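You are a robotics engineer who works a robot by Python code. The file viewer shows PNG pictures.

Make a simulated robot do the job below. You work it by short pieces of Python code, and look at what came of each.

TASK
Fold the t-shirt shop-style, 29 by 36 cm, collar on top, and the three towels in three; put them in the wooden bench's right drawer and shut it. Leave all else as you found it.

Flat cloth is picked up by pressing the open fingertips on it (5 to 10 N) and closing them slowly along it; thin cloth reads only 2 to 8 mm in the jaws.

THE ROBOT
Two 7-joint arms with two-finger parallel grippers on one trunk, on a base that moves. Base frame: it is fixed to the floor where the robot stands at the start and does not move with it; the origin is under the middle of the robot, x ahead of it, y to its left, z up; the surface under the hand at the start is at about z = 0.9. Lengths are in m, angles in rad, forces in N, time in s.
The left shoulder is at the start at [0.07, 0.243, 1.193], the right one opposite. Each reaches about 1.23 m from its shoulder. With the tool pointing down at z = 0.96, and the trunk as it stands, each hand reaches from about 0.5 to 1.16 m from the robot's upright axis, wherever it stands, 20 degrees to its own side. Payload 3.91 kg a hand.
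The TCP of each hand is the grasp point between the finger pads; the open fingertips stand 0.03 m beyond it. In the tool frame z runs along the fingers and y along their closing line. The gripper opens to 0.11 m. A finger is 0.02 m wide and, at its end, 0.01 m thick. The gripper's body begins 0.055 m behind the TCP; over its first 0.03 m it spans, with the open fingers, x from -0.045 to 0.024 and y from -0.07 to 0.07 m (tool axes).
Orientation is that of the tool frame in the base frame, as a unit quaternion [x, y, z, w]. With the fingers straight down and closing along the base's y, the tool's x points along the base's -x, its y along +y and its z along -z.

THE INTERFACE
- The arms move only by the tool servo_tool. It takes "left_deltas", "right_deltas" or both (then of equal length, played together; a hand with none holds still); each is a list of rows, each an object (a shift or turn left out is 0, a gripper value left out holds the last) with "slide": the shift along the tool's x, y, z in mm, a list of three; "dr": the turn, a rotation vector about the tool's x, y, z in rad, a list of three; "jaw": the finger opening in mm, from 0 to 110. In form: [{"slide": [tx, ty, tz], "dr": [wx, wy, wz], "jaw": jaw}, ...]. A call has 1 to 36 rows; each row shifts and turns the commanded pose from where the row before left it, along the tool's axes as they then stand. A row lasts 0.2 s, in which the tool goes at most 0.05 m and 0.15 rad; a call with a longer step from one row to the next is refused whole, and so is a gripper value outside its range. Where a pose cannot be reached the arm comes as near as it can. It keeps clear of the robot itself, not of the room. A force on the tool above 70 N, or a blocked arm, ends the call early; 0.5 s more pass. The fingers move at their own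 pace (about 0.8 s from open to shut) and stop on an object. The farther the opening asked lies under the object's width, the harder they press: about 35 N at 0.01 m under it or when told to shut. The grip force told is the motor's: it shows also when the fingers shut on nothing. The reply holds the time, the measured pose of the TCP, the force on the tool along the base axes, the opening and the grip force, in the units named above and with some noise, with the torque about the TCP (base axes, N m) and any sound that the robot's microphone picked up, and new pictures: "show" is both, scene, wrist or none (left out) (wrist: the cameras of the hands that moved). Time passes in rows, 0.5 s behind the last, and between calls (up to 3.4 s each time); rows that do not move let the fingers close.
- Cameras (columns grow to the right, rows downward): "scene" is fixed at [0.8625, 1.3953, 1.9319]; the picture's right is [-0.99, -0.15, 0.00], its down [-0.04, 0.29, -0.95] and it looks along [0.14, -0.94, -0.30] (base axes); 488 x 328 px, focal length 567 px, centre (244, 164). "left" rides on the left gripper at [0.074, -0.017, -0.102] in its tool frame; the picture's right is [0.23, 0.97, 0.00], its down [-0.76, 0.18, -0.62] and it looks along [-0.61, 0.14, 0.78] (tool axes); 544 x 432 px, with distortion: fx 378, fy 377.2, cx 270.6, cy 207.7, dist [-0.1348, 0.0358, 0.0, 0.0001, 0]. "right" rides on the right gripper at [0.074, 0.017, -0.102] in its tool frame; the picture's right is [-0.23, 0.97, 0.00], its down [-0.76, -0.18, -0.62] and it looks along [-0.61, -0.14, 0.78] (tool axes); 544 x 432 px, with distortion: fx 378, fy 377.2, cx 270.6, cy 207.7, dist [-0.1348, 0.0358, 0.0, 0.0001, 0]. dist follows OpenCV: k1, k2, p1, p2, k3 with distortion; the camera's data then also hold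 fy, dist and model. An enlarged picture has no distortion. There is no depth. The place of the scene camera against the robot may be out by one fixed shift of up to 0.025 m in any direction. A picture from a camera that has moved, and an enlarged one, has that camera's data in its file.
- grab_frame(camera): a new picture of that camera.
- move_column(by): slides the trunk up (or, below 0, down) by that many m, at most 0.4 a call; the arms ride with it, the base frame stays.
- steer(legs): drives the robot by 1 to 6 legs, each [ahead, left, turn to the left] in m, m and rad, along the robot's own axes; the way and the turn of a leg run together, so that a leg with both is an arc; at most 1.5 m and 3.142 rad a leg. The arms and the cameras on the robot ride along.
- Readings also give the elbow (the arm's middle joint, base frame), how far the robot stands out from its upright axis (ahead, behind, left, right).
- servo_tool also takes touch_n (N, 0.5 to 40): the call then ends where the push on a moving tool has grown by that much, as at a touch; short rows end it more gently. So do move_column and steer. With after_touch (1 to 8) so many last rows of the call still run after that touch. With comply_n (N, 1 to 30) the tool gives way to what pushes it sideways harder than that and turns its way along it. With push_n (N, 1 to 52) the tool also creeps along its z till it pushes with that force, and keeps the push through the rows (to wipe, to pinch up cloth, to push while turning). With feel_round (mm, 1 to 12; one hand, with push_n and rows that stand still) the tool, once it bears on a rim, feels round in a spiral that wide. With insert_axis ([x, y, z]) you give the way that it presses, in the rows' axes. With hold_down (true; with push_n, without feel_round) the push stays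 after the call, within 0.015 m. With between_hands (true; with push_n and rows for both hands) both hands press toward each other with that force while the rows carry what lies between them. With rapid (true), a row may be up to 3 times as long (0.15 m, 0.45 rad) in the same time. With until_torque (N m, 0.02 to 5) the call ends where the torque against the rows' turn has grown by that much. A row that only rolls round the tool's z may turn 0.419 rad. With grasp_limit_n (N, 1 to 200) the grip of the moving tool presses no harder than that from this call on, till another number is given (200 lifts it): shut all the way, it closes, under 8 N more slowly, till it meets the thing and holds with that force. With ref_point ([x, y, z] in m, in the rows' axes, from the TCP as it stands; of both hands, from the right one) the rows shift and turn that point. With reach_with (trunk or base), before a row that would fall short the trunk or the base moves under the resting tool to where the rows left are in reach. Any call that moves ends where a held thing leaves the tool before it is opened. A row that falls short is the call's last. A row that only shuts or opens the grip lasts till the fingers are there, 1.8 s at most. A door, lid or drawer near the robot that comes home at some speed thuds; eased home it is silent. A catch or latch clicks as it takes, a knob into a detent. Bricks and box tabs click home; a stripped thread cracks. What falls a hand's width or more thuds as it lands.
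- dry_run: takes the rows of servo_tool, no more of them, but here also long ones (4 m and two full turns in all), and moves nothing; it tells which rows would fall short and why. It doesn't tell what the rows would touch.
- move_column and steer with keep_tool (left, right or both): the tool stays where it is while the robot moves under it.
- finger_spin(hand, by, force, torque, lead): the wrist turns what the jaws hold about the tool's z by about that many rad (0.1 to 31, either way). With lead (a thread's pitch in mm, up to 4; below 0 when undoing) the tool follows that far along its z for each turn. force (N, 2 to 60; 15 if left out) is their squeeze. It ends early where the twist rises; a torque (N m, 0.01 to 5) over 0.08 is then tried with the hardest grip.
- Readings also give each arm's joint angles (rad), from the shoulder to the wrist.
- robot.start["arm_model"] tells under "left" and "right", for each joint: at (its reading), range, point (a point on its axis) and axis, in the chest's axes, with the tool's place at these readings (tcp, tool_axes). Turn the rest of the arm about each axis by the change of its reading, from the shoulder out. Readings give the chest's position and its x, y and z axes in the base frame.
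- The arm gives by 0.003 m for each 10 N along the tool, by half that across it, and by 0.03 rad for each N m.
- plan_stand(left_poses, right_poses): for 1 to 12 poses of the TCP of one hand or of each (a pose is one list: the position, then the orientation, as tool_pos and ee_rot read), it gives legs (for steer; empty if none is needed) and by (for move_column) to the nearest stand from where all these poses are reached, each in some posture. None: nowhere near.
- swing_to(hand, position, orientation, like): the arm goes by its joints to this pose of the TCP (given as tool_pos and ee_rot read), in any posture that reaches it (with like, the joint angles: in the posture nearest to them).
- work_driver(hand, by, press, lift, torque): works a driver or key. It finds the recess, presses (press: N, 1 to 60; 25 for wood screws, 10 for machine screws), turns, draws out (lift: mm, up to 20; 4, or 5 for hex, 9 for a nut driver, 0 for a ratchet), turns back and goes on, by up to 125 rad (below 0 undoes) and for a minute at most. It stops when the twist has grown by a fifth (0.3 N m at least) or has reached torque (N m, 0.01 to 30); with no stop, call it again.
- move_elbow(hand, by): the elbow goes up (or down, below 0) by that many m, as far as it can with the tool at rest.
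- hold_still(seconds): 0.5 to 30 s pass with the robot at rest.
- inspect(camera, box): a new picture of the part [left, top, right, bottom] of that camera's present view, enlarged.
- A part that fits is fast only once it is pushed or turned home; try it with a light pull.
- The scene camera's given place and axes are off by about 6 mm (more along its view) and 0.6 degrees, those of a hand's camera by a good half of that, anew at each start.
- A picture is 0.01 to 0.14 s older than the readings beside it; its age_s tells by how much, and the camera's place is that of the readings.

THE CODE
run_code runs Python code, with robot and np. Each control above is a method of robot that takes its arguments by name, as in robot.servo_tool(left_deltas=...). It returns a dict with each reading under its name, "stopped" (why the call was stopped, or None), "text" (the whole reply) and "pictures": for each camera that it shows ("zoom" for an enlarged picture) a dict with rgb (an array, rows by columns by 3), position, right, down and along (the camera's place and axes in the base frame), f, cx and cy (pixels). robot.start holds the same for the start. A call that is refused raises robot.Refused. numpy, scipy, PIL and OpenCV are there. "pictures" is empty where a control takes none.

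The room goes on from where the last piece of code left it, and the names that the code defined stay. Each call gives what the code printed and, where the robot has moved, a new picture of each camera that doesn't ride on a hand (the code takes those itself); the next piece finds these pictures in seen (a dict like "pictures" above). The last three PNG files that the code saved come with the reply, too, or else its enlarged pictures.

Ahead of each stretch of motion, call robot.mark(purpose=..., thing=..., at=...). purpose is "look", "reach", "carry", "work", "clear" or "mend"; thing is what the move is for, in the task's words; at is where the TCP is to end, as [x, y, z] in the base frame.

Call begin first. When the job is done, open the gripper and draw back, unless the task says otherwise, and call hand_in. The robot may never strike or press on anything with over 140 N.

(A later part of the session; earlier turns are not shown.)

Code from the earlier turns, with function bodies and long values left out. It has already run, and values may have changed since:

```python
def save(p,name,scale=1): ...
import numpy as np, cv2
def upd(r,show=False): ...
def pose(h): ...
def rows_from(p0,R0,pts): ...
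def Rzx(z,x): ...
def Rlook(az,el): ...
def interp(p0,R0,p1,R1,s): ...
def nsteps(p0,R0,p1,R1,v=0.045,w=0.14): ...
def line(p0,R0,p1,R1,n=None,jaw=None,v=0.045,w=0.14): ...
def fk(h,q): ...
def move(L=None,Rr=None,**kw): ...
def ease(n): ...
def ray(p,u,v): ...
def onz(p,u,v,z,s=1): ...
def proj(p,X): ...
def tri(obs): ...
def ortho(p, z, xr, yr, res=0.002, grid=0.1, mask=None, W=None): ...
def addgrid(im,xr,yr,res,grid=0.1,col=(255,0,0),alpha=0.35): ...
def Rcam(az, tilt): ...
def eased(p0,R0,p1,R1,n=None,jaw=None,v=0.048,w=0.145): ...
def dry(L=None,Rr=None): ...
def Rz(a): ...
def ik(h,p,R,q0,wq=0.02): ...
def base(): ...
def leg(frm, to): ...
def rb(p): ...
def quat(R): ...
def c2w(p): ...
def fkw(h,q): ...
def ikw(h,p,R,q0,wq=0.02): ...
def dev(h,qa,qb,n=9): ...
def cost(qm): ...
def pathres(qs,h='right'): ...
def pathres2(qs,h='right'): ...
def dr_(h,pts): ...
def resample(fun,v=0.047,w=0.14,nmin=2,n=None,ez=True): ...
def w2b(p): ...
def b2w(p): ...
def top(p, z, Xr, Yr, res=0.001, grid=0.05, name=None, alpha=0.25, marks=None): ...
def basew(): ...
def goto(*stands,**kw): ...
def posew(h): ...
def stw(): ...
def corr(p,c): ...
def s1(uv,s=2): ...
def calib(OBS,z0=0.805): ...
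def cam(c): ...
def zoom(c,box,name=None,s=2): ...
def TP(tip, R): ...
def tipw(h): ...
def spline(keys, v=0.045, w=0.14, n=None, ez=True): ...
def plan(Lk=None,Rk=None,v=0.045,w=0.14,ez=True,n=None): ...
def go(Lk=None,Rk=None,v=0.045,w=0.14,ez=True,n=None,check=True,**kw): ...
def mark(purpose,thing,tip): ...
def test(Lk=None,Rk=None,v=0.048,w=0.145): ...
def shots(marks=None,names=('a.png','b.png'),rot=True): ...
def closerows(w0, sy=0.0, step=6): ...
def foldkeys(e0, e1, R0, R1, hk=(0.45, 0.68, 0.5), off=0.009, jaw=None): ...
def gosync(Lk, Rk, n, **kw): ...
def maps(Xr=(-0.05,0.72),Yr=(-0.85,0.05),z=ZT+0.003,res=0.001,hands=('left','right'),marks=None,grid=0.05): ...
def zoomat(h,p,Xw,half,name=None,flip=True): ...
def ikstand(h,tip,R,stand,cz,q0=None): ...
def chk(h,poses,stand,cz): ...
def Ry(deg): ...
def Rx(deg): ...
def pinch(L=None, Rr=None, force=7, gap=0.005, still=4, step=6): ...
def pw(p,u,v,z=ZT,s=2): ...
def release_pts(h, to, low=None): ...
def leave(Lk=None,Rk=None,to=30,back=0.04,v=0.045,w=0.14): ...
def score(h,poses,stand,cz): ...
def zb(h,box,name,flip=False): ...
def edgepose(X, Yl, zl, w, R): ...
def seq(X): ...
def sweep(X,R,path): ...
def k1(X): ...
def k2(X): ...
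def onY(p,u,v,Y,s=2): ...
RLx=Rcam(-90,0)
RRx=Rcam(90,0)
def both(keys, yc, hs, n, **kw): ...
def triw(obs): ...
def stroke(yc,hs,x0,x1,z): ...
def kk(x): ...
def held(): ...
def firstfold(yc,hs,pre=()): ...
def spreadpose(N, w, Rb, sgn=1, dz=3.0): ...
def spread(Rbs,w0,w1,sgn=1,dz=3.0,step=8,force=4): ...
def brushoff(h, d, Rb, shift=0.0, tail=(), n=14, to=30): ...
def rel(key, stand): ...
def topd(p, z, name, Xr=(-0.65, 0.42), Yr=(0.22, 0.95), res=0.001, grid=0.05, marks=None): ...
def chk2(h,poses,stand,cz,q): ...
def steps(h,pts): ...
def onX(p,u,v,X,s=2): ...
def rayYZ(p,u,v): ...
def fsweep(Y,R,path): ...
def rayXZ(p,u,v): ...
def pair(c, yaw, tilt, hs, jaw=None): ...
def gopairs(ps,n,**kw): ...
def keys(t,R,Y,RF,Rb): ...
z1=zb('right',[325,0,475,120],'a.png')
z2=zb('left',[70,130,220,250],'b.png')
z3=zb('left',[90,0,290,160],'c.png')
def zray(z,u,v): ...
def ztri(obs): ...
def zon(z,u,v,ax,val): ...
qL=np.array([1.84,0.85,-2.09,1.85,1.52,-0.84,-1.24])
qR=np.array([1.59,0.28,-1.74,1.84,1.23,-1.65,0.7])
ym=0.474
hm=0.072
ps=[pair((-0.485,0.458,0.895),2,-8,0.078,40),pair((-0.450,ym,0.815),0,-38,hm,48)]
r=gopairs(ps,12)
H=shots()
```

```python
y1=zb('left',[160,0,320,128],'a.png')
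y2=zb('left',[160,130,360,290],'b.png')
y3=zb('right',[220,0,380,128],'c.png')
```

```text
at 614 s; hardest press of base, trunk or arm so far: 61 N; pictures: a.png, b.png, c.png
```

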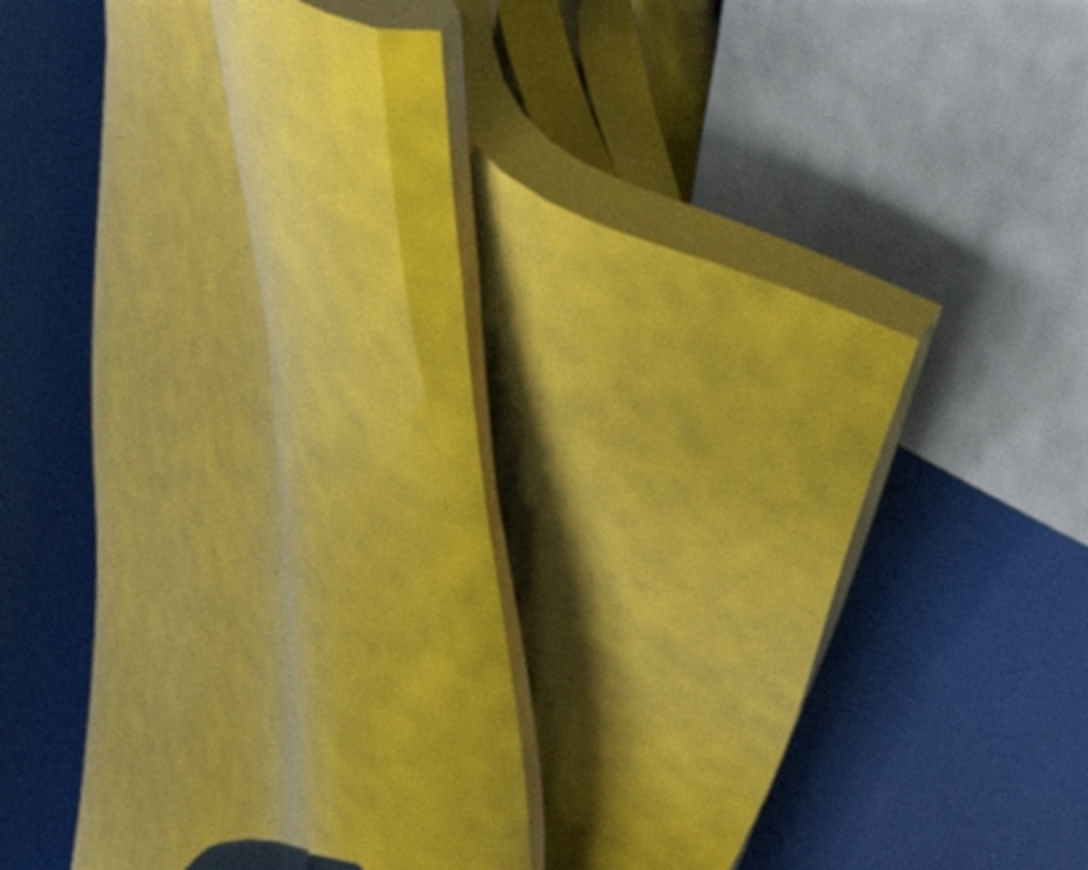

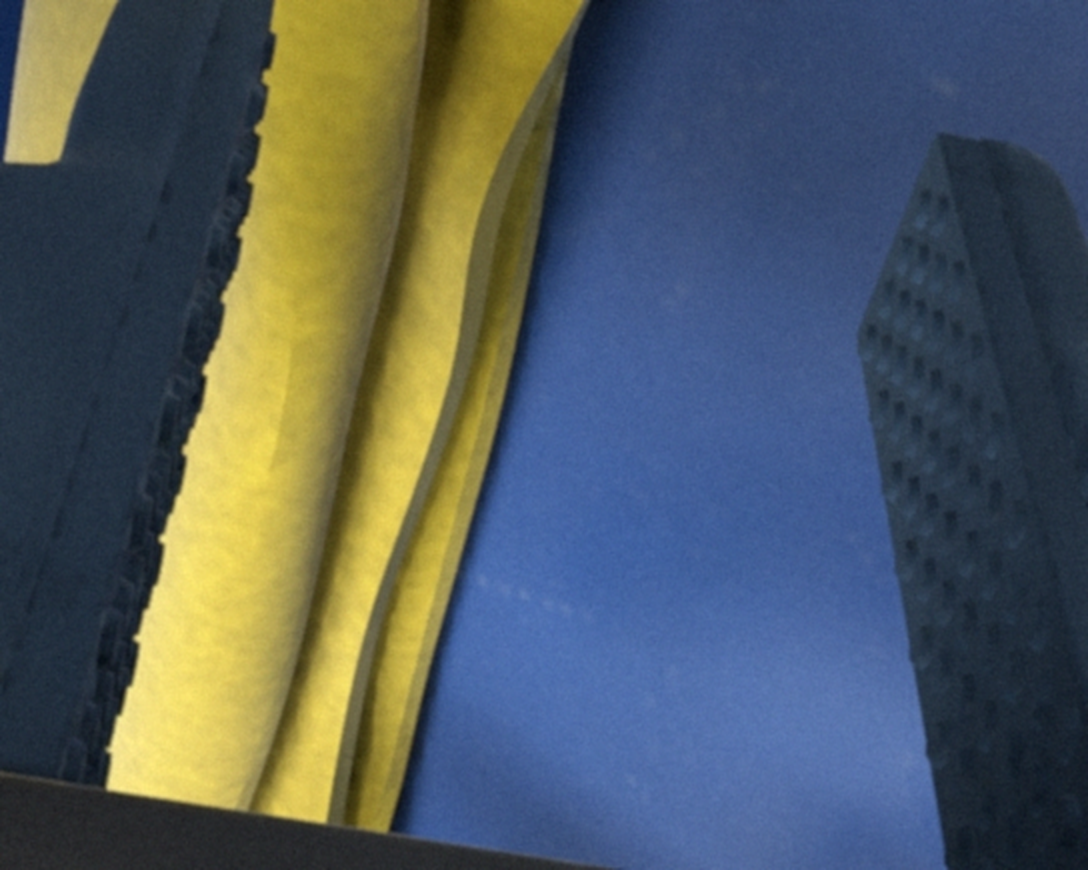

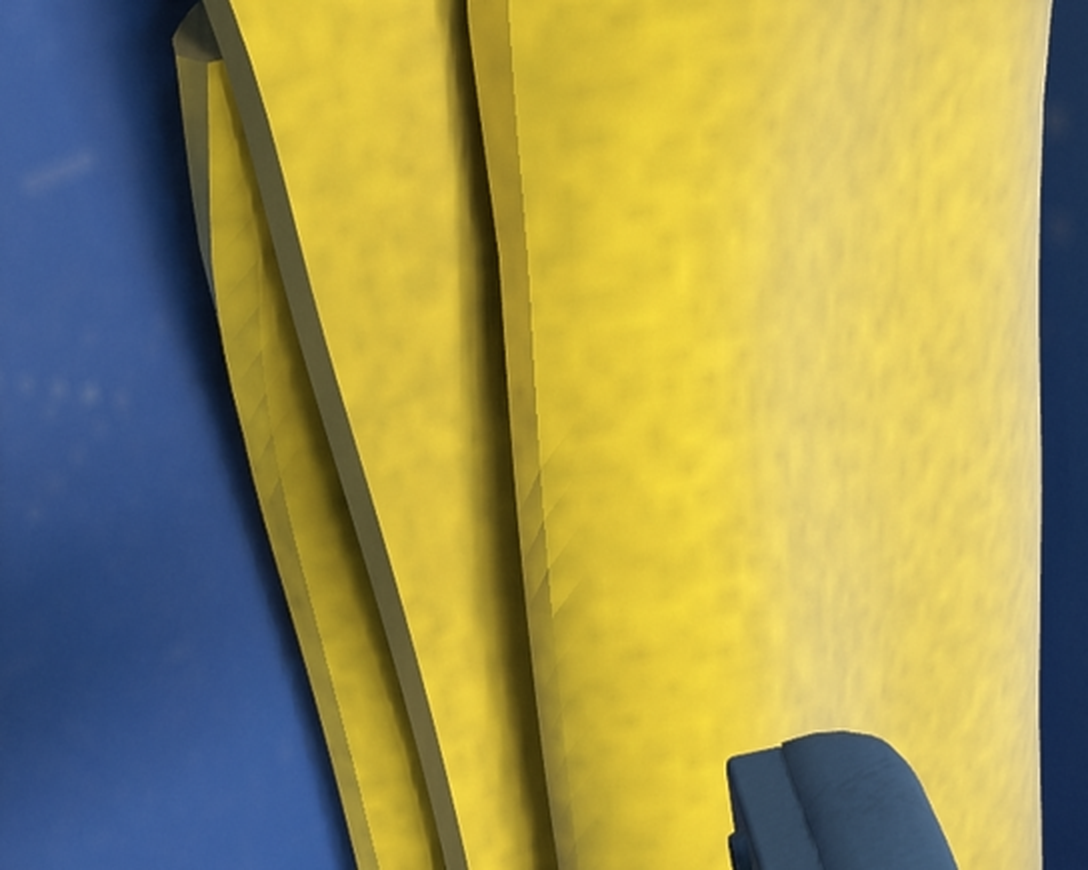

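```python
def pray(p,u,v,s=2):
    a=pw(p,u,v,0.70,s);o=b2w(p['position']);d=a-o;return o,d/np.linalg.norm(d)
def curve(raysA,raysB):
    out=[]
    for o,d in raysA:
        best=None
        for z in np.arange(0.750,0.81,0.0005):
            P=o+d*(z-o[2])/d[2]
            Q=np.array([ob+db*(z-ob[2])/db[2] for ob,db in raysB]);Q=Q[np.argsort(Q[:,1])]
            if not(Q[0,1]-0.012<=P[1]<=Q[-1,1]+0.012): continue
            e=abs(np.interp(P[1],Q[:,1],Q[:,0])-P[0])
            if best is None or e<best[0]: best=(e,P)
        out.append(None if best is None else (best[1].round(4),round(best[0],4)))
    return out
# top views (earlier)
F1top=[zray(z3,u,v) for u,v in [(805,10),(760,170),(690,400),(590,700),(535,865)]]+[zray(z2,u,v) for u,v in [(850,160),(760,380),(682,617)]]
F1topR=[zray(z1,u,v) for u,v in [(232,190),(205,400),(185,600),(150,865)]]
Ttop=[zray(z1,u,v) for u,v in [(80,141),(85,330),(115,520),(138,700),(140,865)]]
TtopL=[zray(z3,u,v) for u,v in [(910,2),(830,70),(780,130),(752,190),(715,330)]]
F1R=[zray(y3,u,v) for u,v in [(485,5),(510,250),(535,550),(570,865)]]
TR=[zray(y3,u,v) for u,v in [(220,5),(300,260),(375,520),(452,865)]]
F2R=[zray(y3,u,v) for u,v in [(178,45),(215,300),(280,550),(360,865)]]
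F1L=[zray(y1,u,v) for u,v in [(455,30),(480,400),(530,750)]]+[zray(y2,u,v) for u,v in [(420,5),(385,280),(320,560),(250,800)]]
TL=[zray(y1,u,v) for u,v in [(930,320),(850,560),(745,865)]]+[zray(y2,u,v) for u,v in [(570,40),(490,200),(455,400),(390,580),(338,810)]]
F2L=[zray(y2,u,v) for u,v in [(565,80),(520,330),(460,570),(392,825)]]
for nm,A,B in [('F1 R',F1R,F1topR),('F1 R/L',F1R,F1top),('T R',TR,Ttop),('F1 L',F1L,F1top),('T L',TL,TtopL)]:
    print(nm);[print('   ',x) for x in curve(A,B)]
for nm,A in [('F2R',F2R),('F2L',F2L)]:
    print(nm,[(o+d*(0.756-o[2])/d[2]).round(3) for o,d in A])
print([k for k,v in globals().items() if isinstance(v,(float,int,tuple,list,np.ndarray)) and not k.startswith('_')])
```

```text
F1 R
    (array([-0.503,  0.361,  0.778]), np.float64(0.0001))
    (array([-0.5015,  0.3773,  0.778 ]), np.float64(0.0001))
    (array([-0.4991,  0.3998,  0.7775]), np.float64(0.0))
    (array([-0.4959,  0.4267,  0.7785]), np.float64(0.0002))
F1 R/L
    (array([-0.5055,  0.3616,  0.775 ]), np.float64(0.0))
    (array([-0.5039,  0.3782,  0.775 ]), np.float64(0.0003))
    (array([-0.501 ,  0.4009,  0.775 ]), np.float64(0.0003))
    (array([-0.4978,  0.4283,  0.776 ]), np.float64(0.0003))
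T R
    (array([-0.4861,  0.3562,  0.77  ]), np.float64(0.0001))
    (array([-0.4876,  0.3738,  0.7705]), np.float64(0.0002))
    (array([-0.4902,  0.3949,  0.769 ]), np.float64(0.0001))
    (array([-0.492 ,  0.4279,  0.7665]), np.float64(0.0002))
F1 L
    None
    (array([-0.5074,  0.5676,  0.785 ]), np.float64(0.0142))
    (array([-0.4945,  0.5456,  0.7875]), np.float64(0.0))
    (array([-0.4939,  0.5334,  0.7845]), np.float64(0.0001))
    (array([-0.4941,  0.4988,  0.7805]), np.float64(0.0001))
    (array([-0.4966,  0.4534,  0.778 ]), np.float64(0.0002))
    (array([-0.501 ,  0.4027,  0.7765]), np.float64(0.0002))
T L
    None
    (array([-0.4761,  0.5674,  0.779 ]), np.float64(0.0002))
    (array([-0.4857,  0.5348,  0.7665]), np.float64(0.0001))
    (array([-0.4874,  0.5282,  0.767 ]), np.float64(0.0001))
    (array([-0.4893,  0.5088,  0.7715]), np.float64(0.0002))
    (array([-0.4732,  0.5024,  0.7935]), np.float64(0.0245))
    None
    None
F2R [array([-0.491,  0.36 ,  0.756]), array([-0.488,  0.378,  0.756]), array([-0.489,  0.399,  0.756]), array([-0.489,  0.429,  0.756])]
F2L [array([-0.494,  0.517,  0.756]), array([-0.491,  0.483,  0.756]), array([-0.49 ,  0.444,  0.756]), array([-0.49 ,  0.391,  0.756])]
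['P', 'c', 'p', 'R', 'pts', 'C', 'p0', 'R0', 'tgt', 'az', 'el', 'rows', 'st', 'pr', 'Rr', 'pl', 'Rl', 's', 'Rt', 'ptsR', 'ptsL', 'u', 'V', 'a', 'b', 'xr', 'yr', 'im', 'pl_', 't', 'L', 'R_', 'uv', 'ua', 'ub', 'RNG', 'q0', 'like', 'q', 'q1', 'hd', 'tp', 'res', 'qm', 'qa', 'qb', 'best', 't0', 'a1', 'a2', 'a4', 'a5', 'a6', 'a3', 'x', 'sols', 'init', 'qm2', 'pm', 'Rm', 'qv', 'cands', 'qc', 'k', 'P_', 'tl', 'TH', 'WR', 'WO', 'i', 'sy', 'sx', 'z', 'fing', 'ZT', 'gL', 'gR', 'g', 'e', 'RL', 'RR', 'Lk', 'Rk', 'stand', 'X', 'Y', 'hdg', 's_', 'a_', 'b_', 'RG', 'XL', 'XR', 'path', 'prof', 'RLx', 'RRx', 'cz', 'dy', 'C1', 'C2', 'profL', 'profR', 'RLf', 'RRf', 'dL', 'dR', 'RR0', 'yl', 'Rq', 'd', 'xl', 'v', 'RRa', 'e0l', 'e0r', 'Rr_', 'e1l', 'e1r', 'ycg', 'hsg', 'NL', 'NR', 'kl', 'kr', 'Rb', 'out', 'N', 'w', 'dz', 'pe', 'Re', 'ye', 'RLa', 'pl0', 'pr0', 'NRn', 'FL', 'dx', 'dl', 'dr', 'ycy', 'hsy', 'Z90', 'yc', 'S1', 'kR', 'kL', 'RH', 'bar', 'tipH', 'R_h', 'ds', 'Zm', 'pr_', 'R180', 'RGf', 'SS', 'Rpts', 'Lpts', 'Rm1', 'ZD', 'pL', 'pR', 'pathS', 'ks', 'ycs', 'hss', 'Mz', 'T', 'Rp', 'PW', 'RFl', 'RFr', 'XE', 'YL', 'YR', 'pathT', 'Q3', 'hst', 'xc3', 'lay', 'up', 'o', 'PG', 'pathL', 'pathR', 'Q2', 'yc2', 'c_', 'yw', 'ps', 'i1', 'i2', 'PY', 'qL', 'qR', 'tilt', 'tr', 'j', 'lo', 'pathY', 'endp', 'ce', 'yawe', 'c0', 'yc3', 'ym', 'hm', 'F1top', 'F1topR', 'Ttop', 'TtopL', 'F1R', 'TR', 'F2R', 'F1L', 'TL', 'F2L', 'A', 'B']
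at 614 s; hardest press of base, trunk or arm so far: 61 N; pictures: none, as the robot has not moved
```

```python
RBl=Ry(38)@RLx;RBr=Ry(38)@RRx
YL,YR=0.553,0.390
kL=(edgepose(-0.464,YL,0.7635,54,RBl),RBl,54);kR=(edgepose(-0.473,YR,0.763,50,RBr),RBr,50)
print(kL[0],kR[0])
m1=(kL[0]+[0.004,0,0.012],RBl,54);m2=(kR[0]+[0.004,0,0.012],RBr,50)
r=gosync([m1,kL],[m2,kR],6,touch_n=4);print(r['stopped']);stw()
H=shots()
```

```text
[-0.4853  0.553   0.7801] [-0.4927  0.39    0.7784]
None
L tip [-0.4854  0.5531  0.7806] z [-0.62 -0.   -0.79] x [ 0.  1. -0.] F [-0.3  0.2  0.5] w 0.054 gf 0.0 q [ 1.56  0.28 -2.2   1.05  1.84 -1.68 -1.67] el [-0.78  0.46  1.21]
R tip [-0.4927  0.3897  0.7784] z [-0.61 -0.   -0.79] x [-0. -1.  0.] F [ 0.5  0.5 -0.4] w 0.0482 gf 0.0 q [ 1.14  0.36 -1.44  1.38  1.83 -1.34  0.13] el [-0.28 -0.11  1.03]
t 618.1 base [-0.9409 -0.2163 45.5754] chest z 1.2376
at 618 s; hardest press of base, trunk or arm so far: 61 N; pictures: scene, a.png, b.png
```

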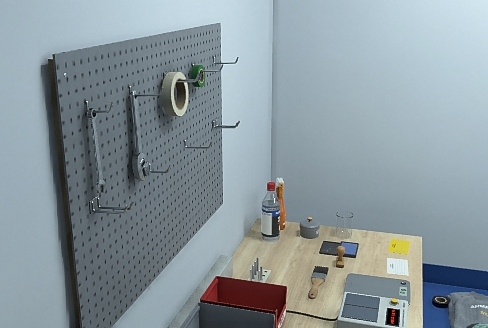

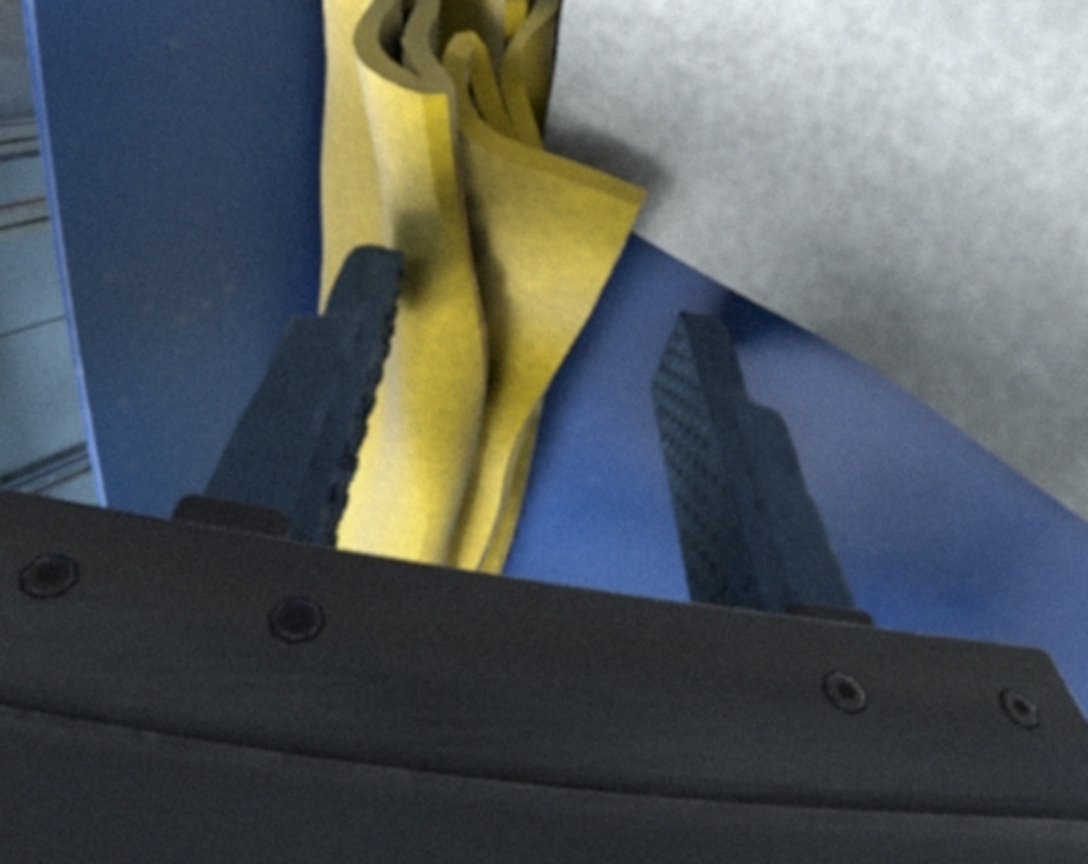

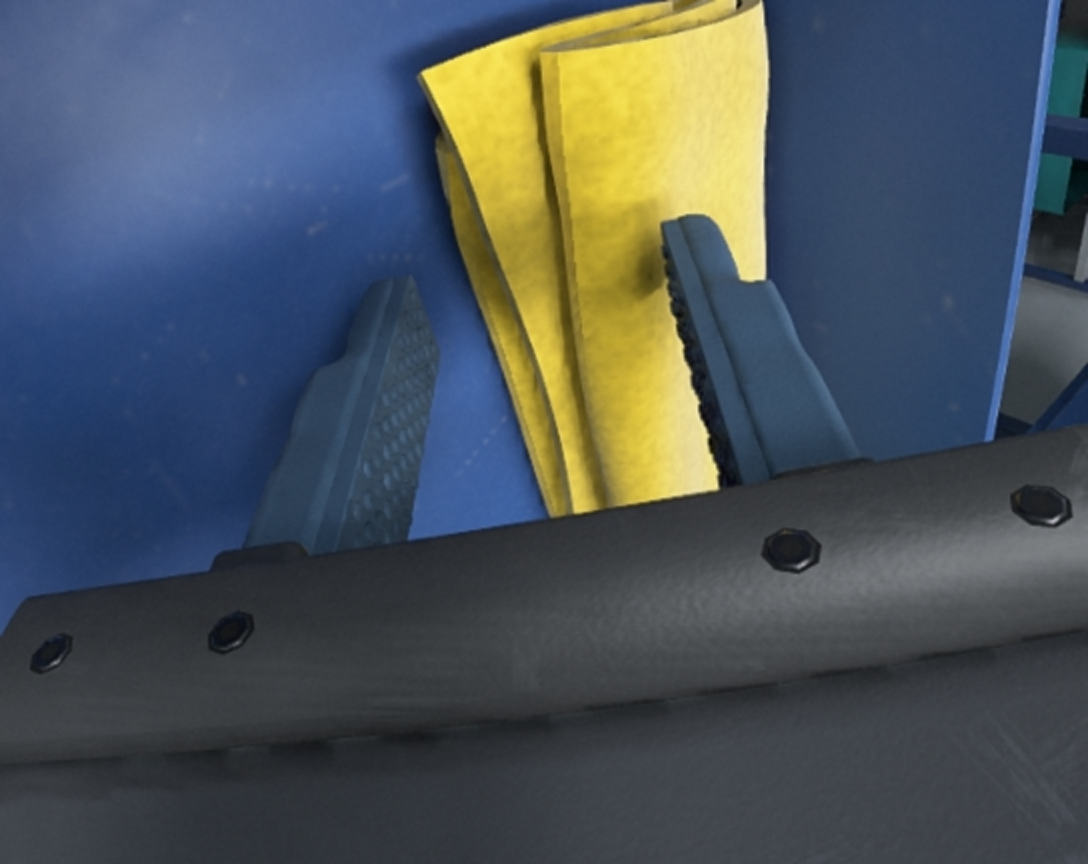

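```python
def bsweep(Y,R,path): return [(*TP(edgepose(x,Y,z,w,R),R),j) for x,z,w,j in path]
pL_=[(-0.472,0.7635,54,None),(-0.481,0.7638,54,None),(-0.489,0.7645,54,None),(-0.494,0.7655,54,None)]
pR_=[(-0.481,0.7633,48,None),(-0.489,0.7633,48,None),(-0.496,0.7642,48,None),(-0.500,0.7655,48,None)]
r=move(bsweep(YL,RBl,pL_),bsweep(YR,RBr,pR_));print(r['stopped']);stw()
H=shots()
```

```text
None
L tip [-0.5156  0.5528  0.7823] z [-0.62 -0.   -0.79] x [ 0.  1. -0.] F [-0.3  0.3  0.8] w 0.054 gf 0.1 q [ 1.58  0.34 -2.2   1.14  1.82 -1.67 -1.63] el [-0.81  0.48  1.22]
R tip [-0.5193  0.3898  0.7808] z [-0.62  0.   -0.78] x [-0. -1. -0.] F [ 0.6  0.5 -0.2] w 0.0482 gf 0.1 q [ 1.14  0.35 -1.45  1.41  1.83 -1.31  0.16] el [-0.28 -0.1   1.02]
t 620.1 base [-0.9409 -0.2163 45.5754] chest z 1.2398
at 620 s; hardest press of base, trunk or arm so far: 61 N; pictures: scene, a.png, b.png
```

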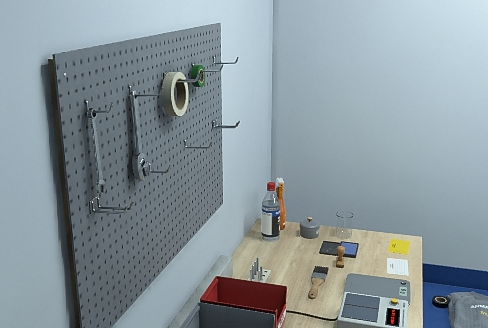

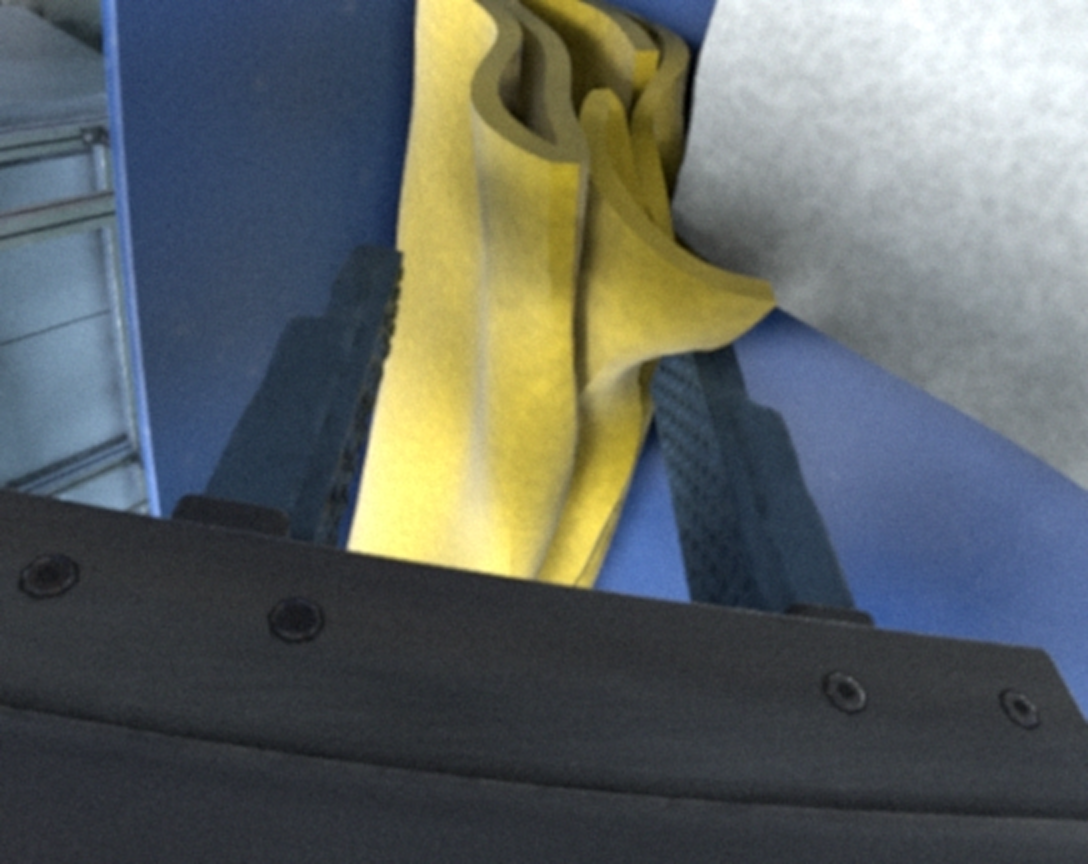

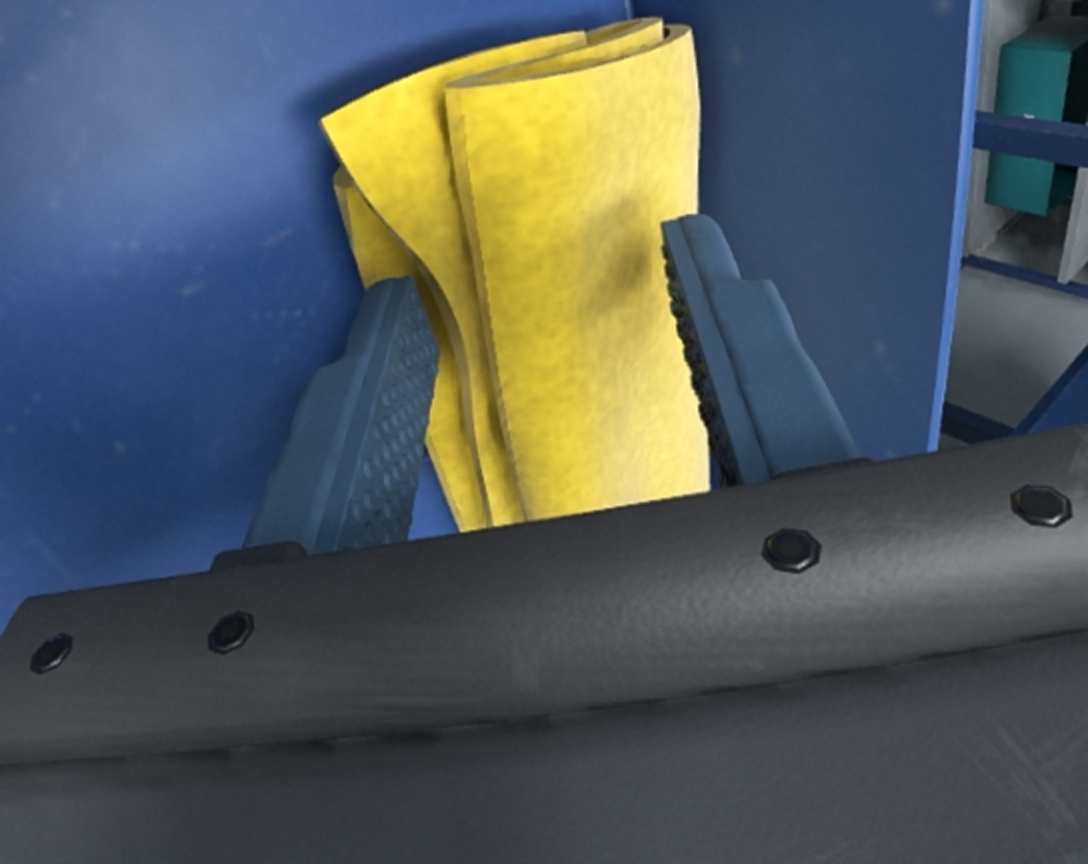

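```python
def tsweep(Y,Rb,path): return [(*TP(edgepose(x,Y,z,w,Ry(t)@Rb),Ry(t)@Rb),j) for x,z,w,t,j in path]
pL_=[(-0.496,0.771,54,40,None),(-0.498,0.778,54,43,None),(-0.501,0.784,54,46,None),(-0.507,0.784,54,47,None),(-0.513,0.783,54,47,None),(-0.518,0.782,54,47,None)]
pR_=[(-0.502,0.771,48,40,None),(-0.504,0.777,48,43,None),(-0.506,0.782,48,46,None),(-0.512,0.782,48,47,None),(-0.518,0.781,48,47,None),(-0.523,0.780,48,47,None)]
L=tsweep(YL,RLx,pL_);Rr=tsweep(YR,RRx,pR_)
print(dry(L,Rr)['text'])
r=move(L,Rr);print(r['stopped']);stw()
H=shots()
```

```text
every row is in reach
None
L tip [-0.5361  0.553   0.8017] z [-0.73  0.   -0.69] x [0. 1. 0.] F [-0.3  0.5  0.4] w 0.054 gf 0.0 q [ 1.59  0.31 -2.24  1.13  1.84 -1.79 -1.64] el [-0.8   0.47  1.23]
R tip [-0.5392  0.3895  0.7976] z [-0.73 -0.   -0.68] x [ 0. -1.  0.] F [ 0.7  0.3 -0.3] w 0.0482 gf 0.1 q [ 1.09  0.34 -1.39  1.4   1.93 -1.34  0.13] el [-0.29 -0.11  1.01]
t 621.8 base [-0.9409 -0.2163 45.5754] chest z 1.2391
at 622 s; hardest press of base, trunk or arm so far: 61 N; pictures: scene, a.png, b.png
```

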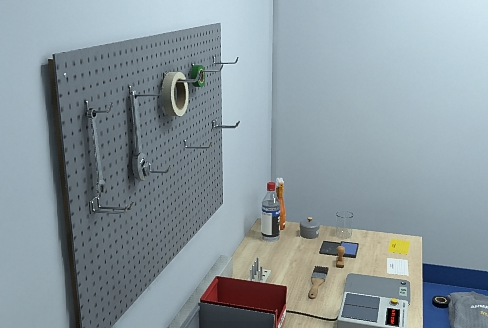

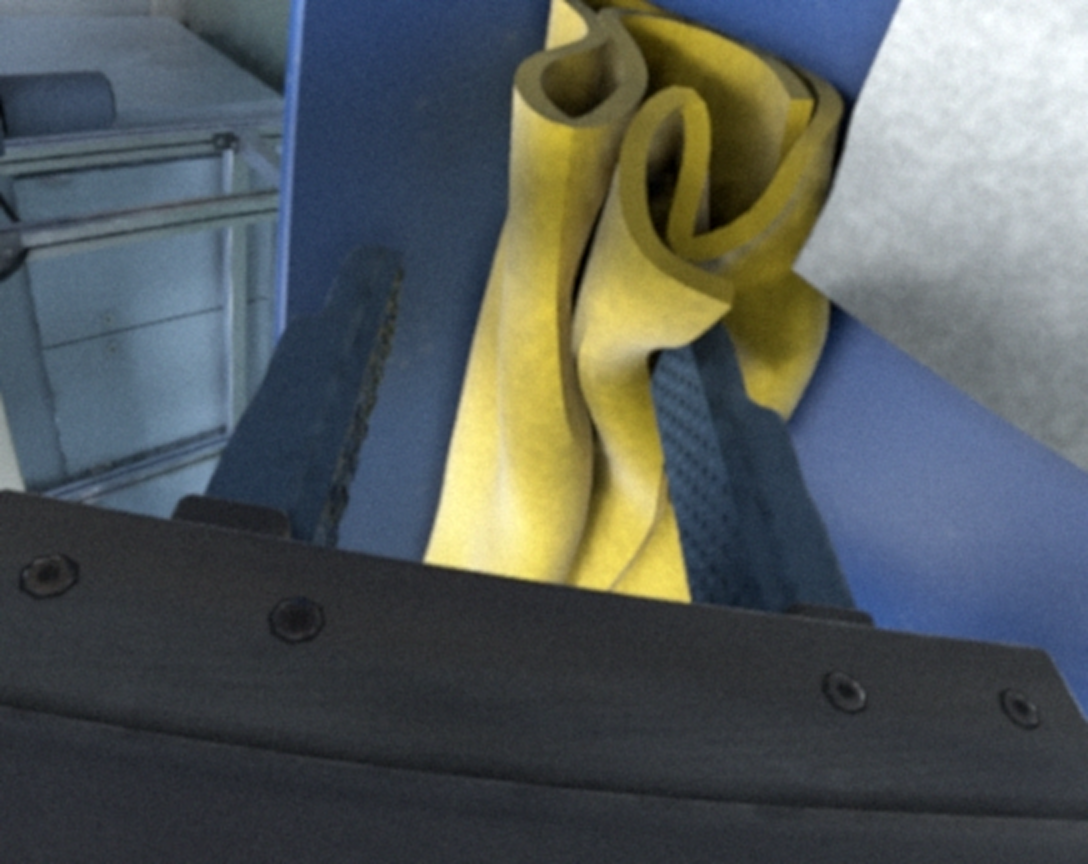

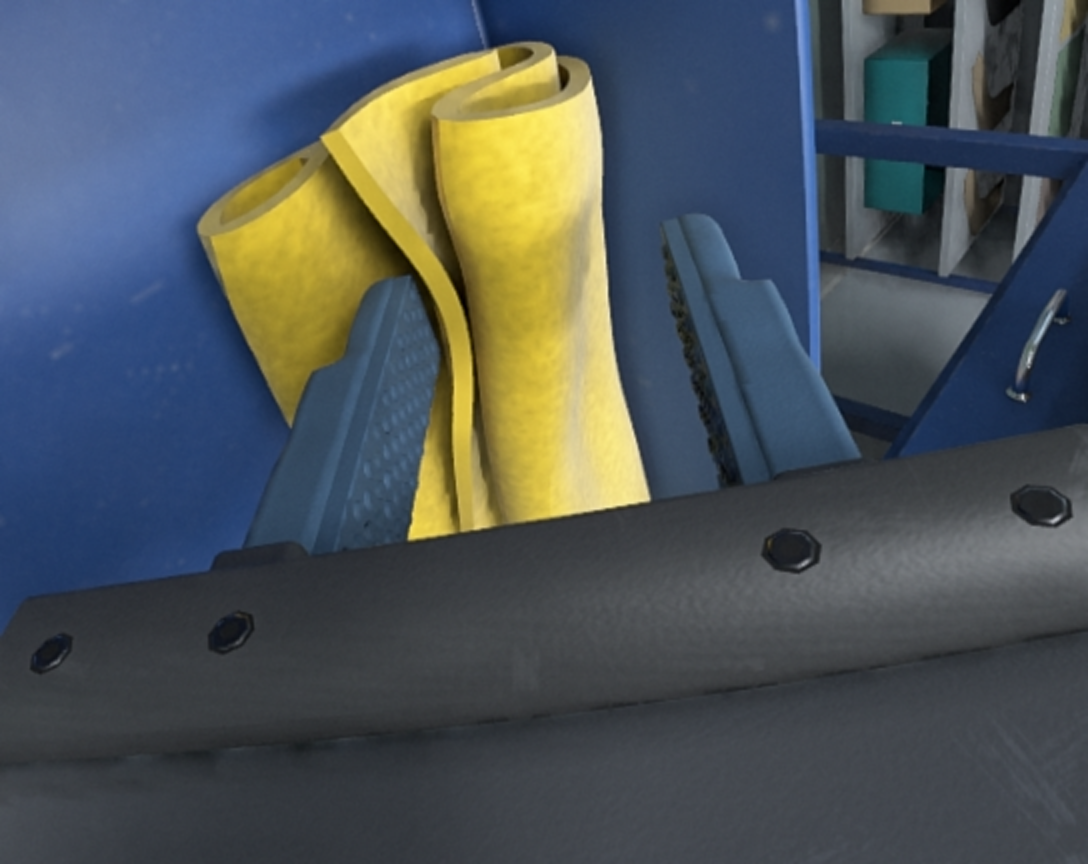

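```python
tl,Rl=tipw('left');tr,Rr_=tipw('right')
L=[(*TP(tl+np.array([0,0.011,0])*s+Rl[:,2]*0.004*s,Rl),None) for s in (0.25,0.55,0.85,1)]
Rr=[(*TP(tr+np.array([0,-0.014,0])*s+Rr_[:,2]*0.005*s,Rr_),None) for s in (0.25,0.55,0.85,1)]
r=move(L,Rr);print(r['stopped']);stw()
H=shots()
```

```text
None
L tip [-0.5384  0.564   0.7995] z [-0.73  0.   -0.69] x [0. 1. 0.] F [-0.6  0.1  0.6] w 0.054 gf 0.0 q [ 1.59  0.32 -2.24  1.11  1.83 -1.79 -1.66] el [-0.8   0.47  1.23]
R tip [-0.5431  0.3763  0.7945] z [-0.73 -0.   -0.68] x [ 0. -1.  0.] F [ 0.8  0.4 -0.2] w 0.0482 gf 0.1 q [ 1.08  0.36 -1.39  1.44  1.92 -1.33  0.14] el [-0.29 -0.12  1.  ]
t 623.3 base [-0.9409 -0.2163 45.5754] chest z 1.239
at 623 s; hardest press of base, trunk or arm so far: 61 N; pictures: scene, a.png, b.png
```

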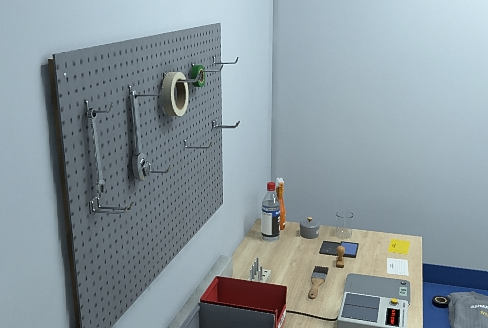

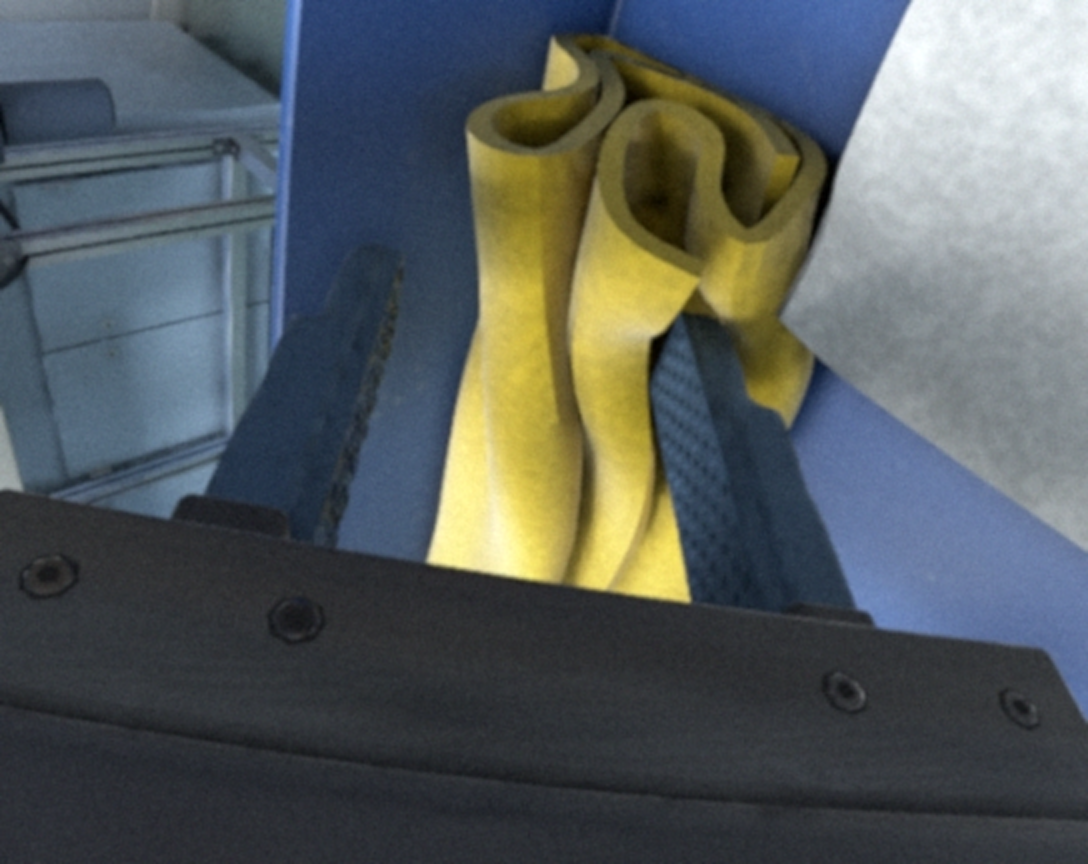

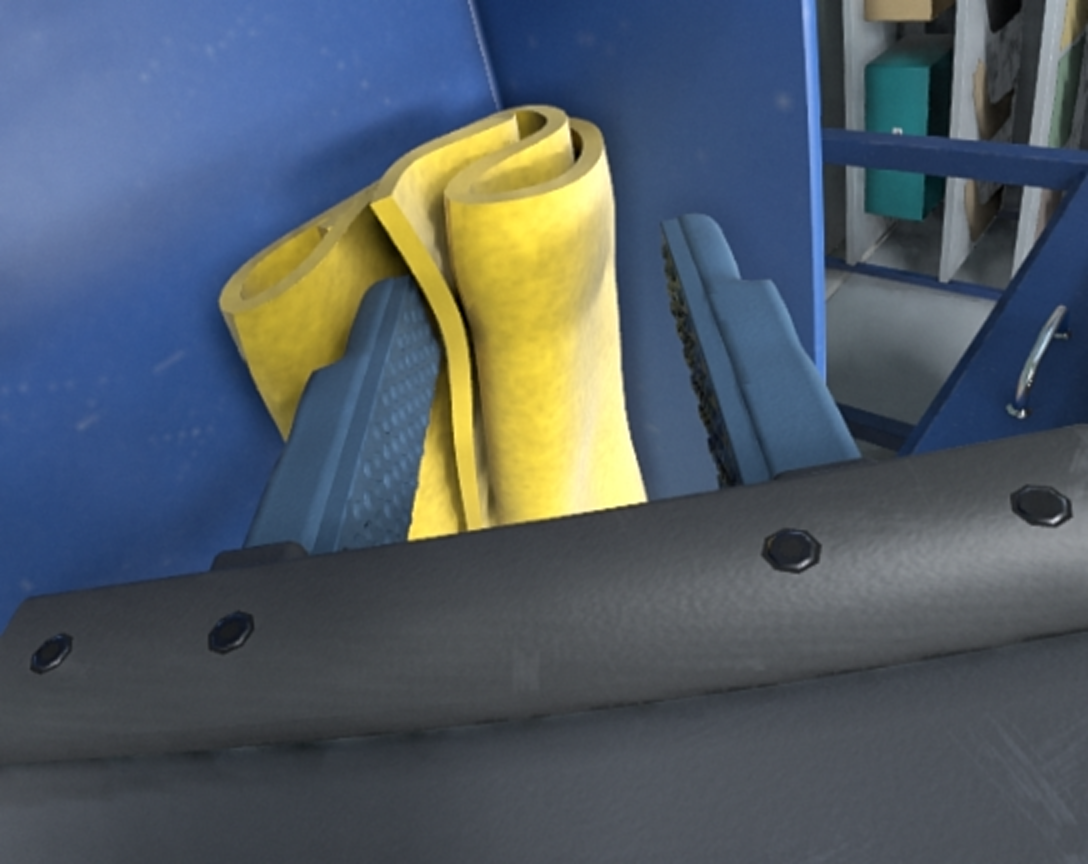

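```python
def intool(h,P):
    t,R=tipw(h);d=R.T@(np.array(P)-t);return 'depth %.1f mm, y %.1f mm'%(-d[2]*1000,d[1]*1000)
for Yv in (0.345,0.351):
    for nm,uv in [('loop top',(478,203)),('loop +x',(447,190)),('T corner',(380,203)),('F2',(225,300)),('bend',(600,130))]:
        P=onY(H['right'],*uv,Yv);print('R',Yv,nm,P,intool('right',P))
for Yv in (0.595,0.602):
    for nm,uv in [('loop top',(530,152)),('loop -x',(470,125)),('T bulge',(610,205)),('T corner',(700,275)),('F2',(748,238)),('T crease',(665,100)),('bend',(558,38))]:
        P=onY(H['left'],*uv,Yv);print('L',Yv,nm,P,intool('left',P))
x1=zb('left',[220,10,420,210],'a.png');x2=zb('right',[100,40,340,232],'b.png')
```

```text
R 0.345 loop top [-0.5227  0.345   0.8092] depth 24.8 mm, y -3.2 mm
R 0.345 loop +x [-0.5252  0.345   0.799 ] depth 16.0 mm, y -9.1 mm
R 0.345 T corner [-0.5182  0.345   0.7893] depth 14.5 mm, y -20.9 mm
R 0.345 F2 [-0.4869  0.345   0.7913] depth 38.7 mm, y -40.8 mm
R 0.345 bend [-0.5521  0.345   0.8094] depth 3.4 mm, y 17.0 mm
R 0.351 loop top [-0.5324  0.351   0.7964] depth 9.0 mm, y -6.0 mm
R 0.351 loop +x [-0.5352  0.351   0.7847] depth -1.0 mm, y -12.7 mm
R 0.351 T corner [-0.5271  0.351   0.7736] depth -2.7 mm, y -26.2 mm
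R 0.351 F2 [-0.4914  0.351   0.7759] depth 25.0 mm, y -49.0 mm
R 0.351 bend [-0.5661  0.351   0.7966] depth -15.5 mm, y 17.1 mm
L 0.595 loop top [-0.5494  0.595   0.8036] depth -5.2 mm, y -10.5 mm
L 0.595 loop -x [-0.5627  0.595   0.8068] depth -12.7 mm, y -22.0 mm
L 0.595 T bulge [-0.5279  0.595   0.8052] depth 11.5 mm, y 3.0 mm
L 0.595 T corner [-0.5059  0.595   0.8092] depth 30.3 mm, y 15.2 mm
L 0.595 F2 [-0.5113  0.595   0.7877] depth 11.6 mm, y 27.2 mm
L 0.595 T crease [-0.5721  0.595   0.7349] depth -68.9 mm, y 23.9 mm
L 0.595 bend [-0.623   0.595   0.7244] depth -113.1 mm, y -3.4 mm
L 0.602 loop top [-0.5351  0.602   0.8188] depth 15.6 mm, y -11.9 mm
L 0.602 loop -x [-0.5464  0.602   0.8215] depth 9.2 mm, y -21.5 mm
L 0.602 T bulge [-0.5171  0.602   0.8202] depth 29.6 mm, y -0.4 mm
L 0.602 T corner [-0.4985  0.602   0.8236] depth 45.5 mm, y 9.9 mm
L 0.602 F2 [-0.503   0.602   0.8054] depth 29.7 mm, y 20.0 mm
L 0.602 T crease [-0.5543  0.602   0.7608] depth -38.2 mm, y 17.2 mm
L 0.602 bend [-0.5973  0.602   0.752 ] depth -75.5 mm, y -5.8 mm
at 623 s; hardest press of base, trunk or arm so far: 61 N; pictures: a.png, b.png
```

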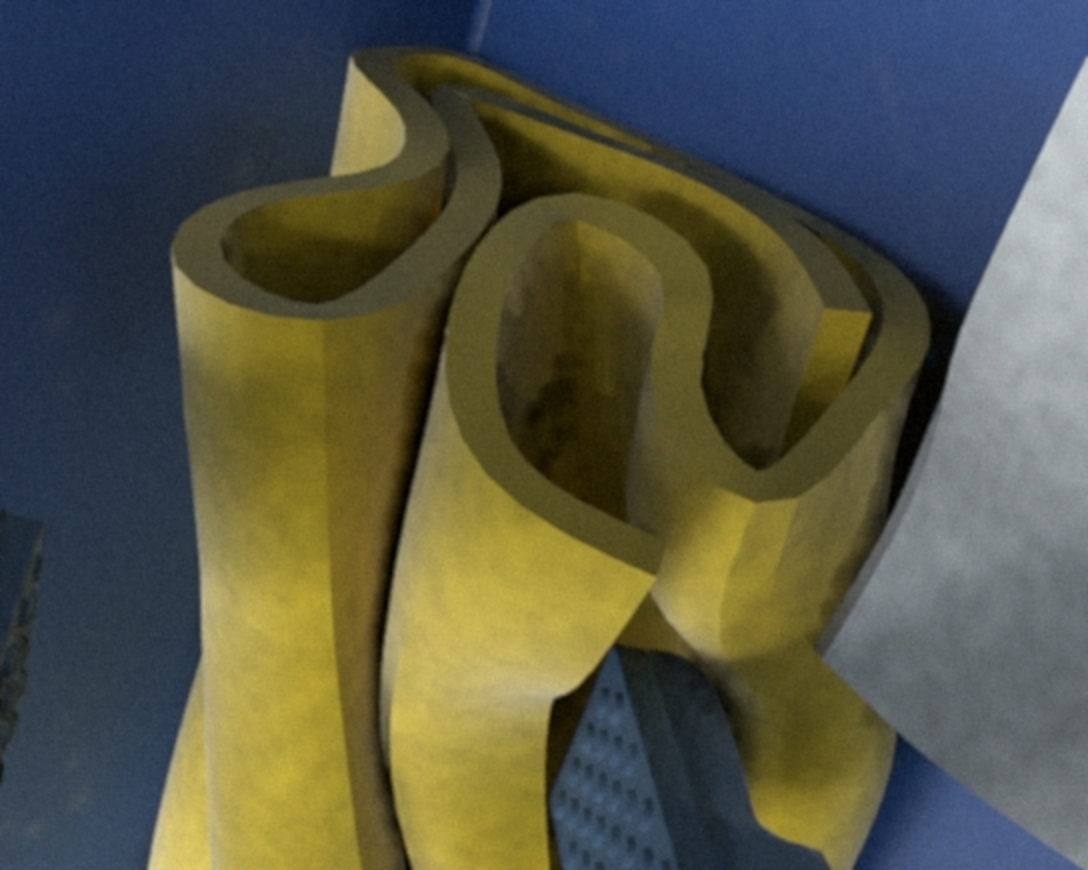

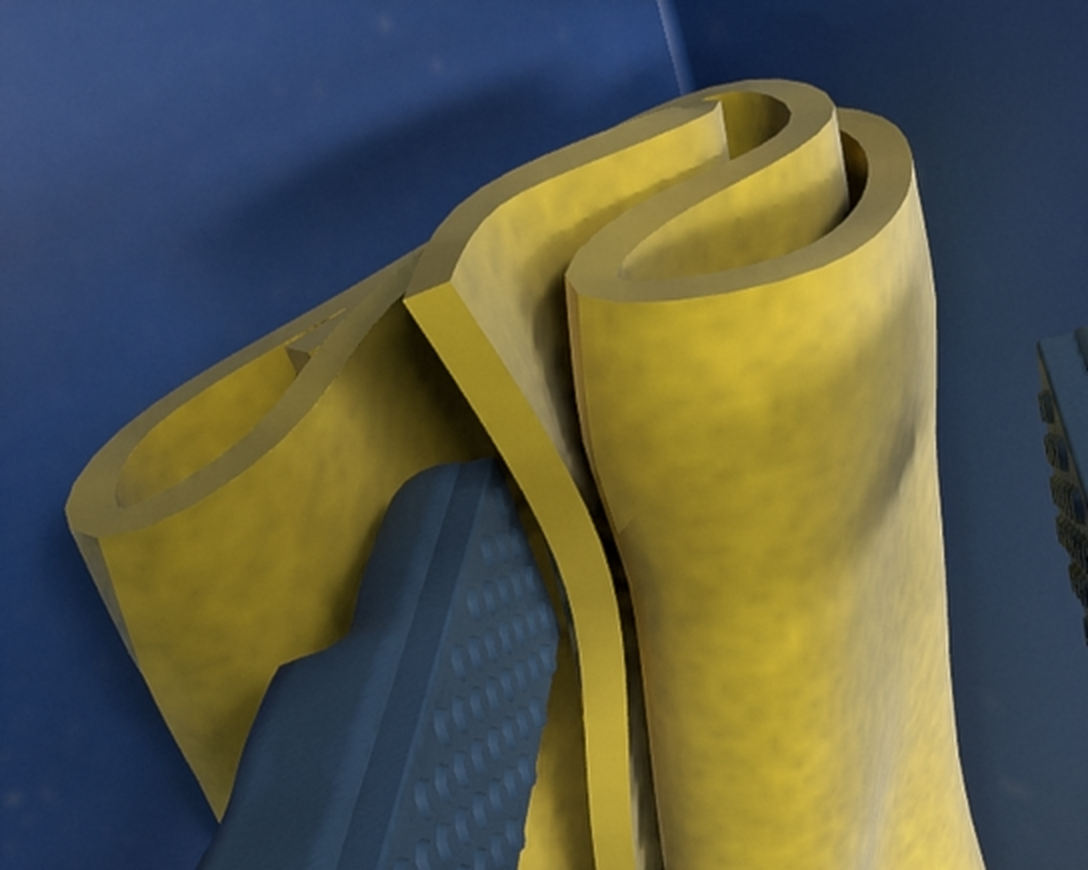

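```python
tl,Rl=tipw('left');tr,Rr_=tipw('right')
js=[(0.4,46,41),(0.8,37,33),(1,28,25),(1,19,17),(1,11,10),(1,0,0),(1,0,0),(1,0,0)]
L=[(*TP(tl+Rl[:,2]*0.006*s,Rl),j) for s,j,_ in js]
Rr=[(*TP(tr+Rr_[:,2]*0.005*s,Rr_),j) for s,_,j in js]
r=move(L,Rr);print(r['stopped']);stw()
H=shots()
```

```text
None
L tip [-0.543   0.5643  0.7952] z [-0.73  0.   -0.68] x [0. 1. 0.] F [-0.2 -0.   0.9] w 0.005 gf 34.4 q [ 1.58  0.32 -2.24  1.11  1.83 -1.79 -1.66] el [-0.81  0.47  1.22]
R tip [-0.5463  0.3757  0.7907] z [-0.73 -0.   -0.68] x [ 0. -1.  0.] F [0.7 0.9 0. ] w 0.0065 gf 14.0 q [ 1.08  0.36 -1.39  1.44  1.92 -1.32  0.14] el [-0.29 -0.12  1.  ]
t 630.2 base [-0.9409 -0.2163 45.5754] chest z 1.239
at 630 s; hardest press of base, trunk or arm so far: 61 N; pictures: scene, a.png, b.png
```

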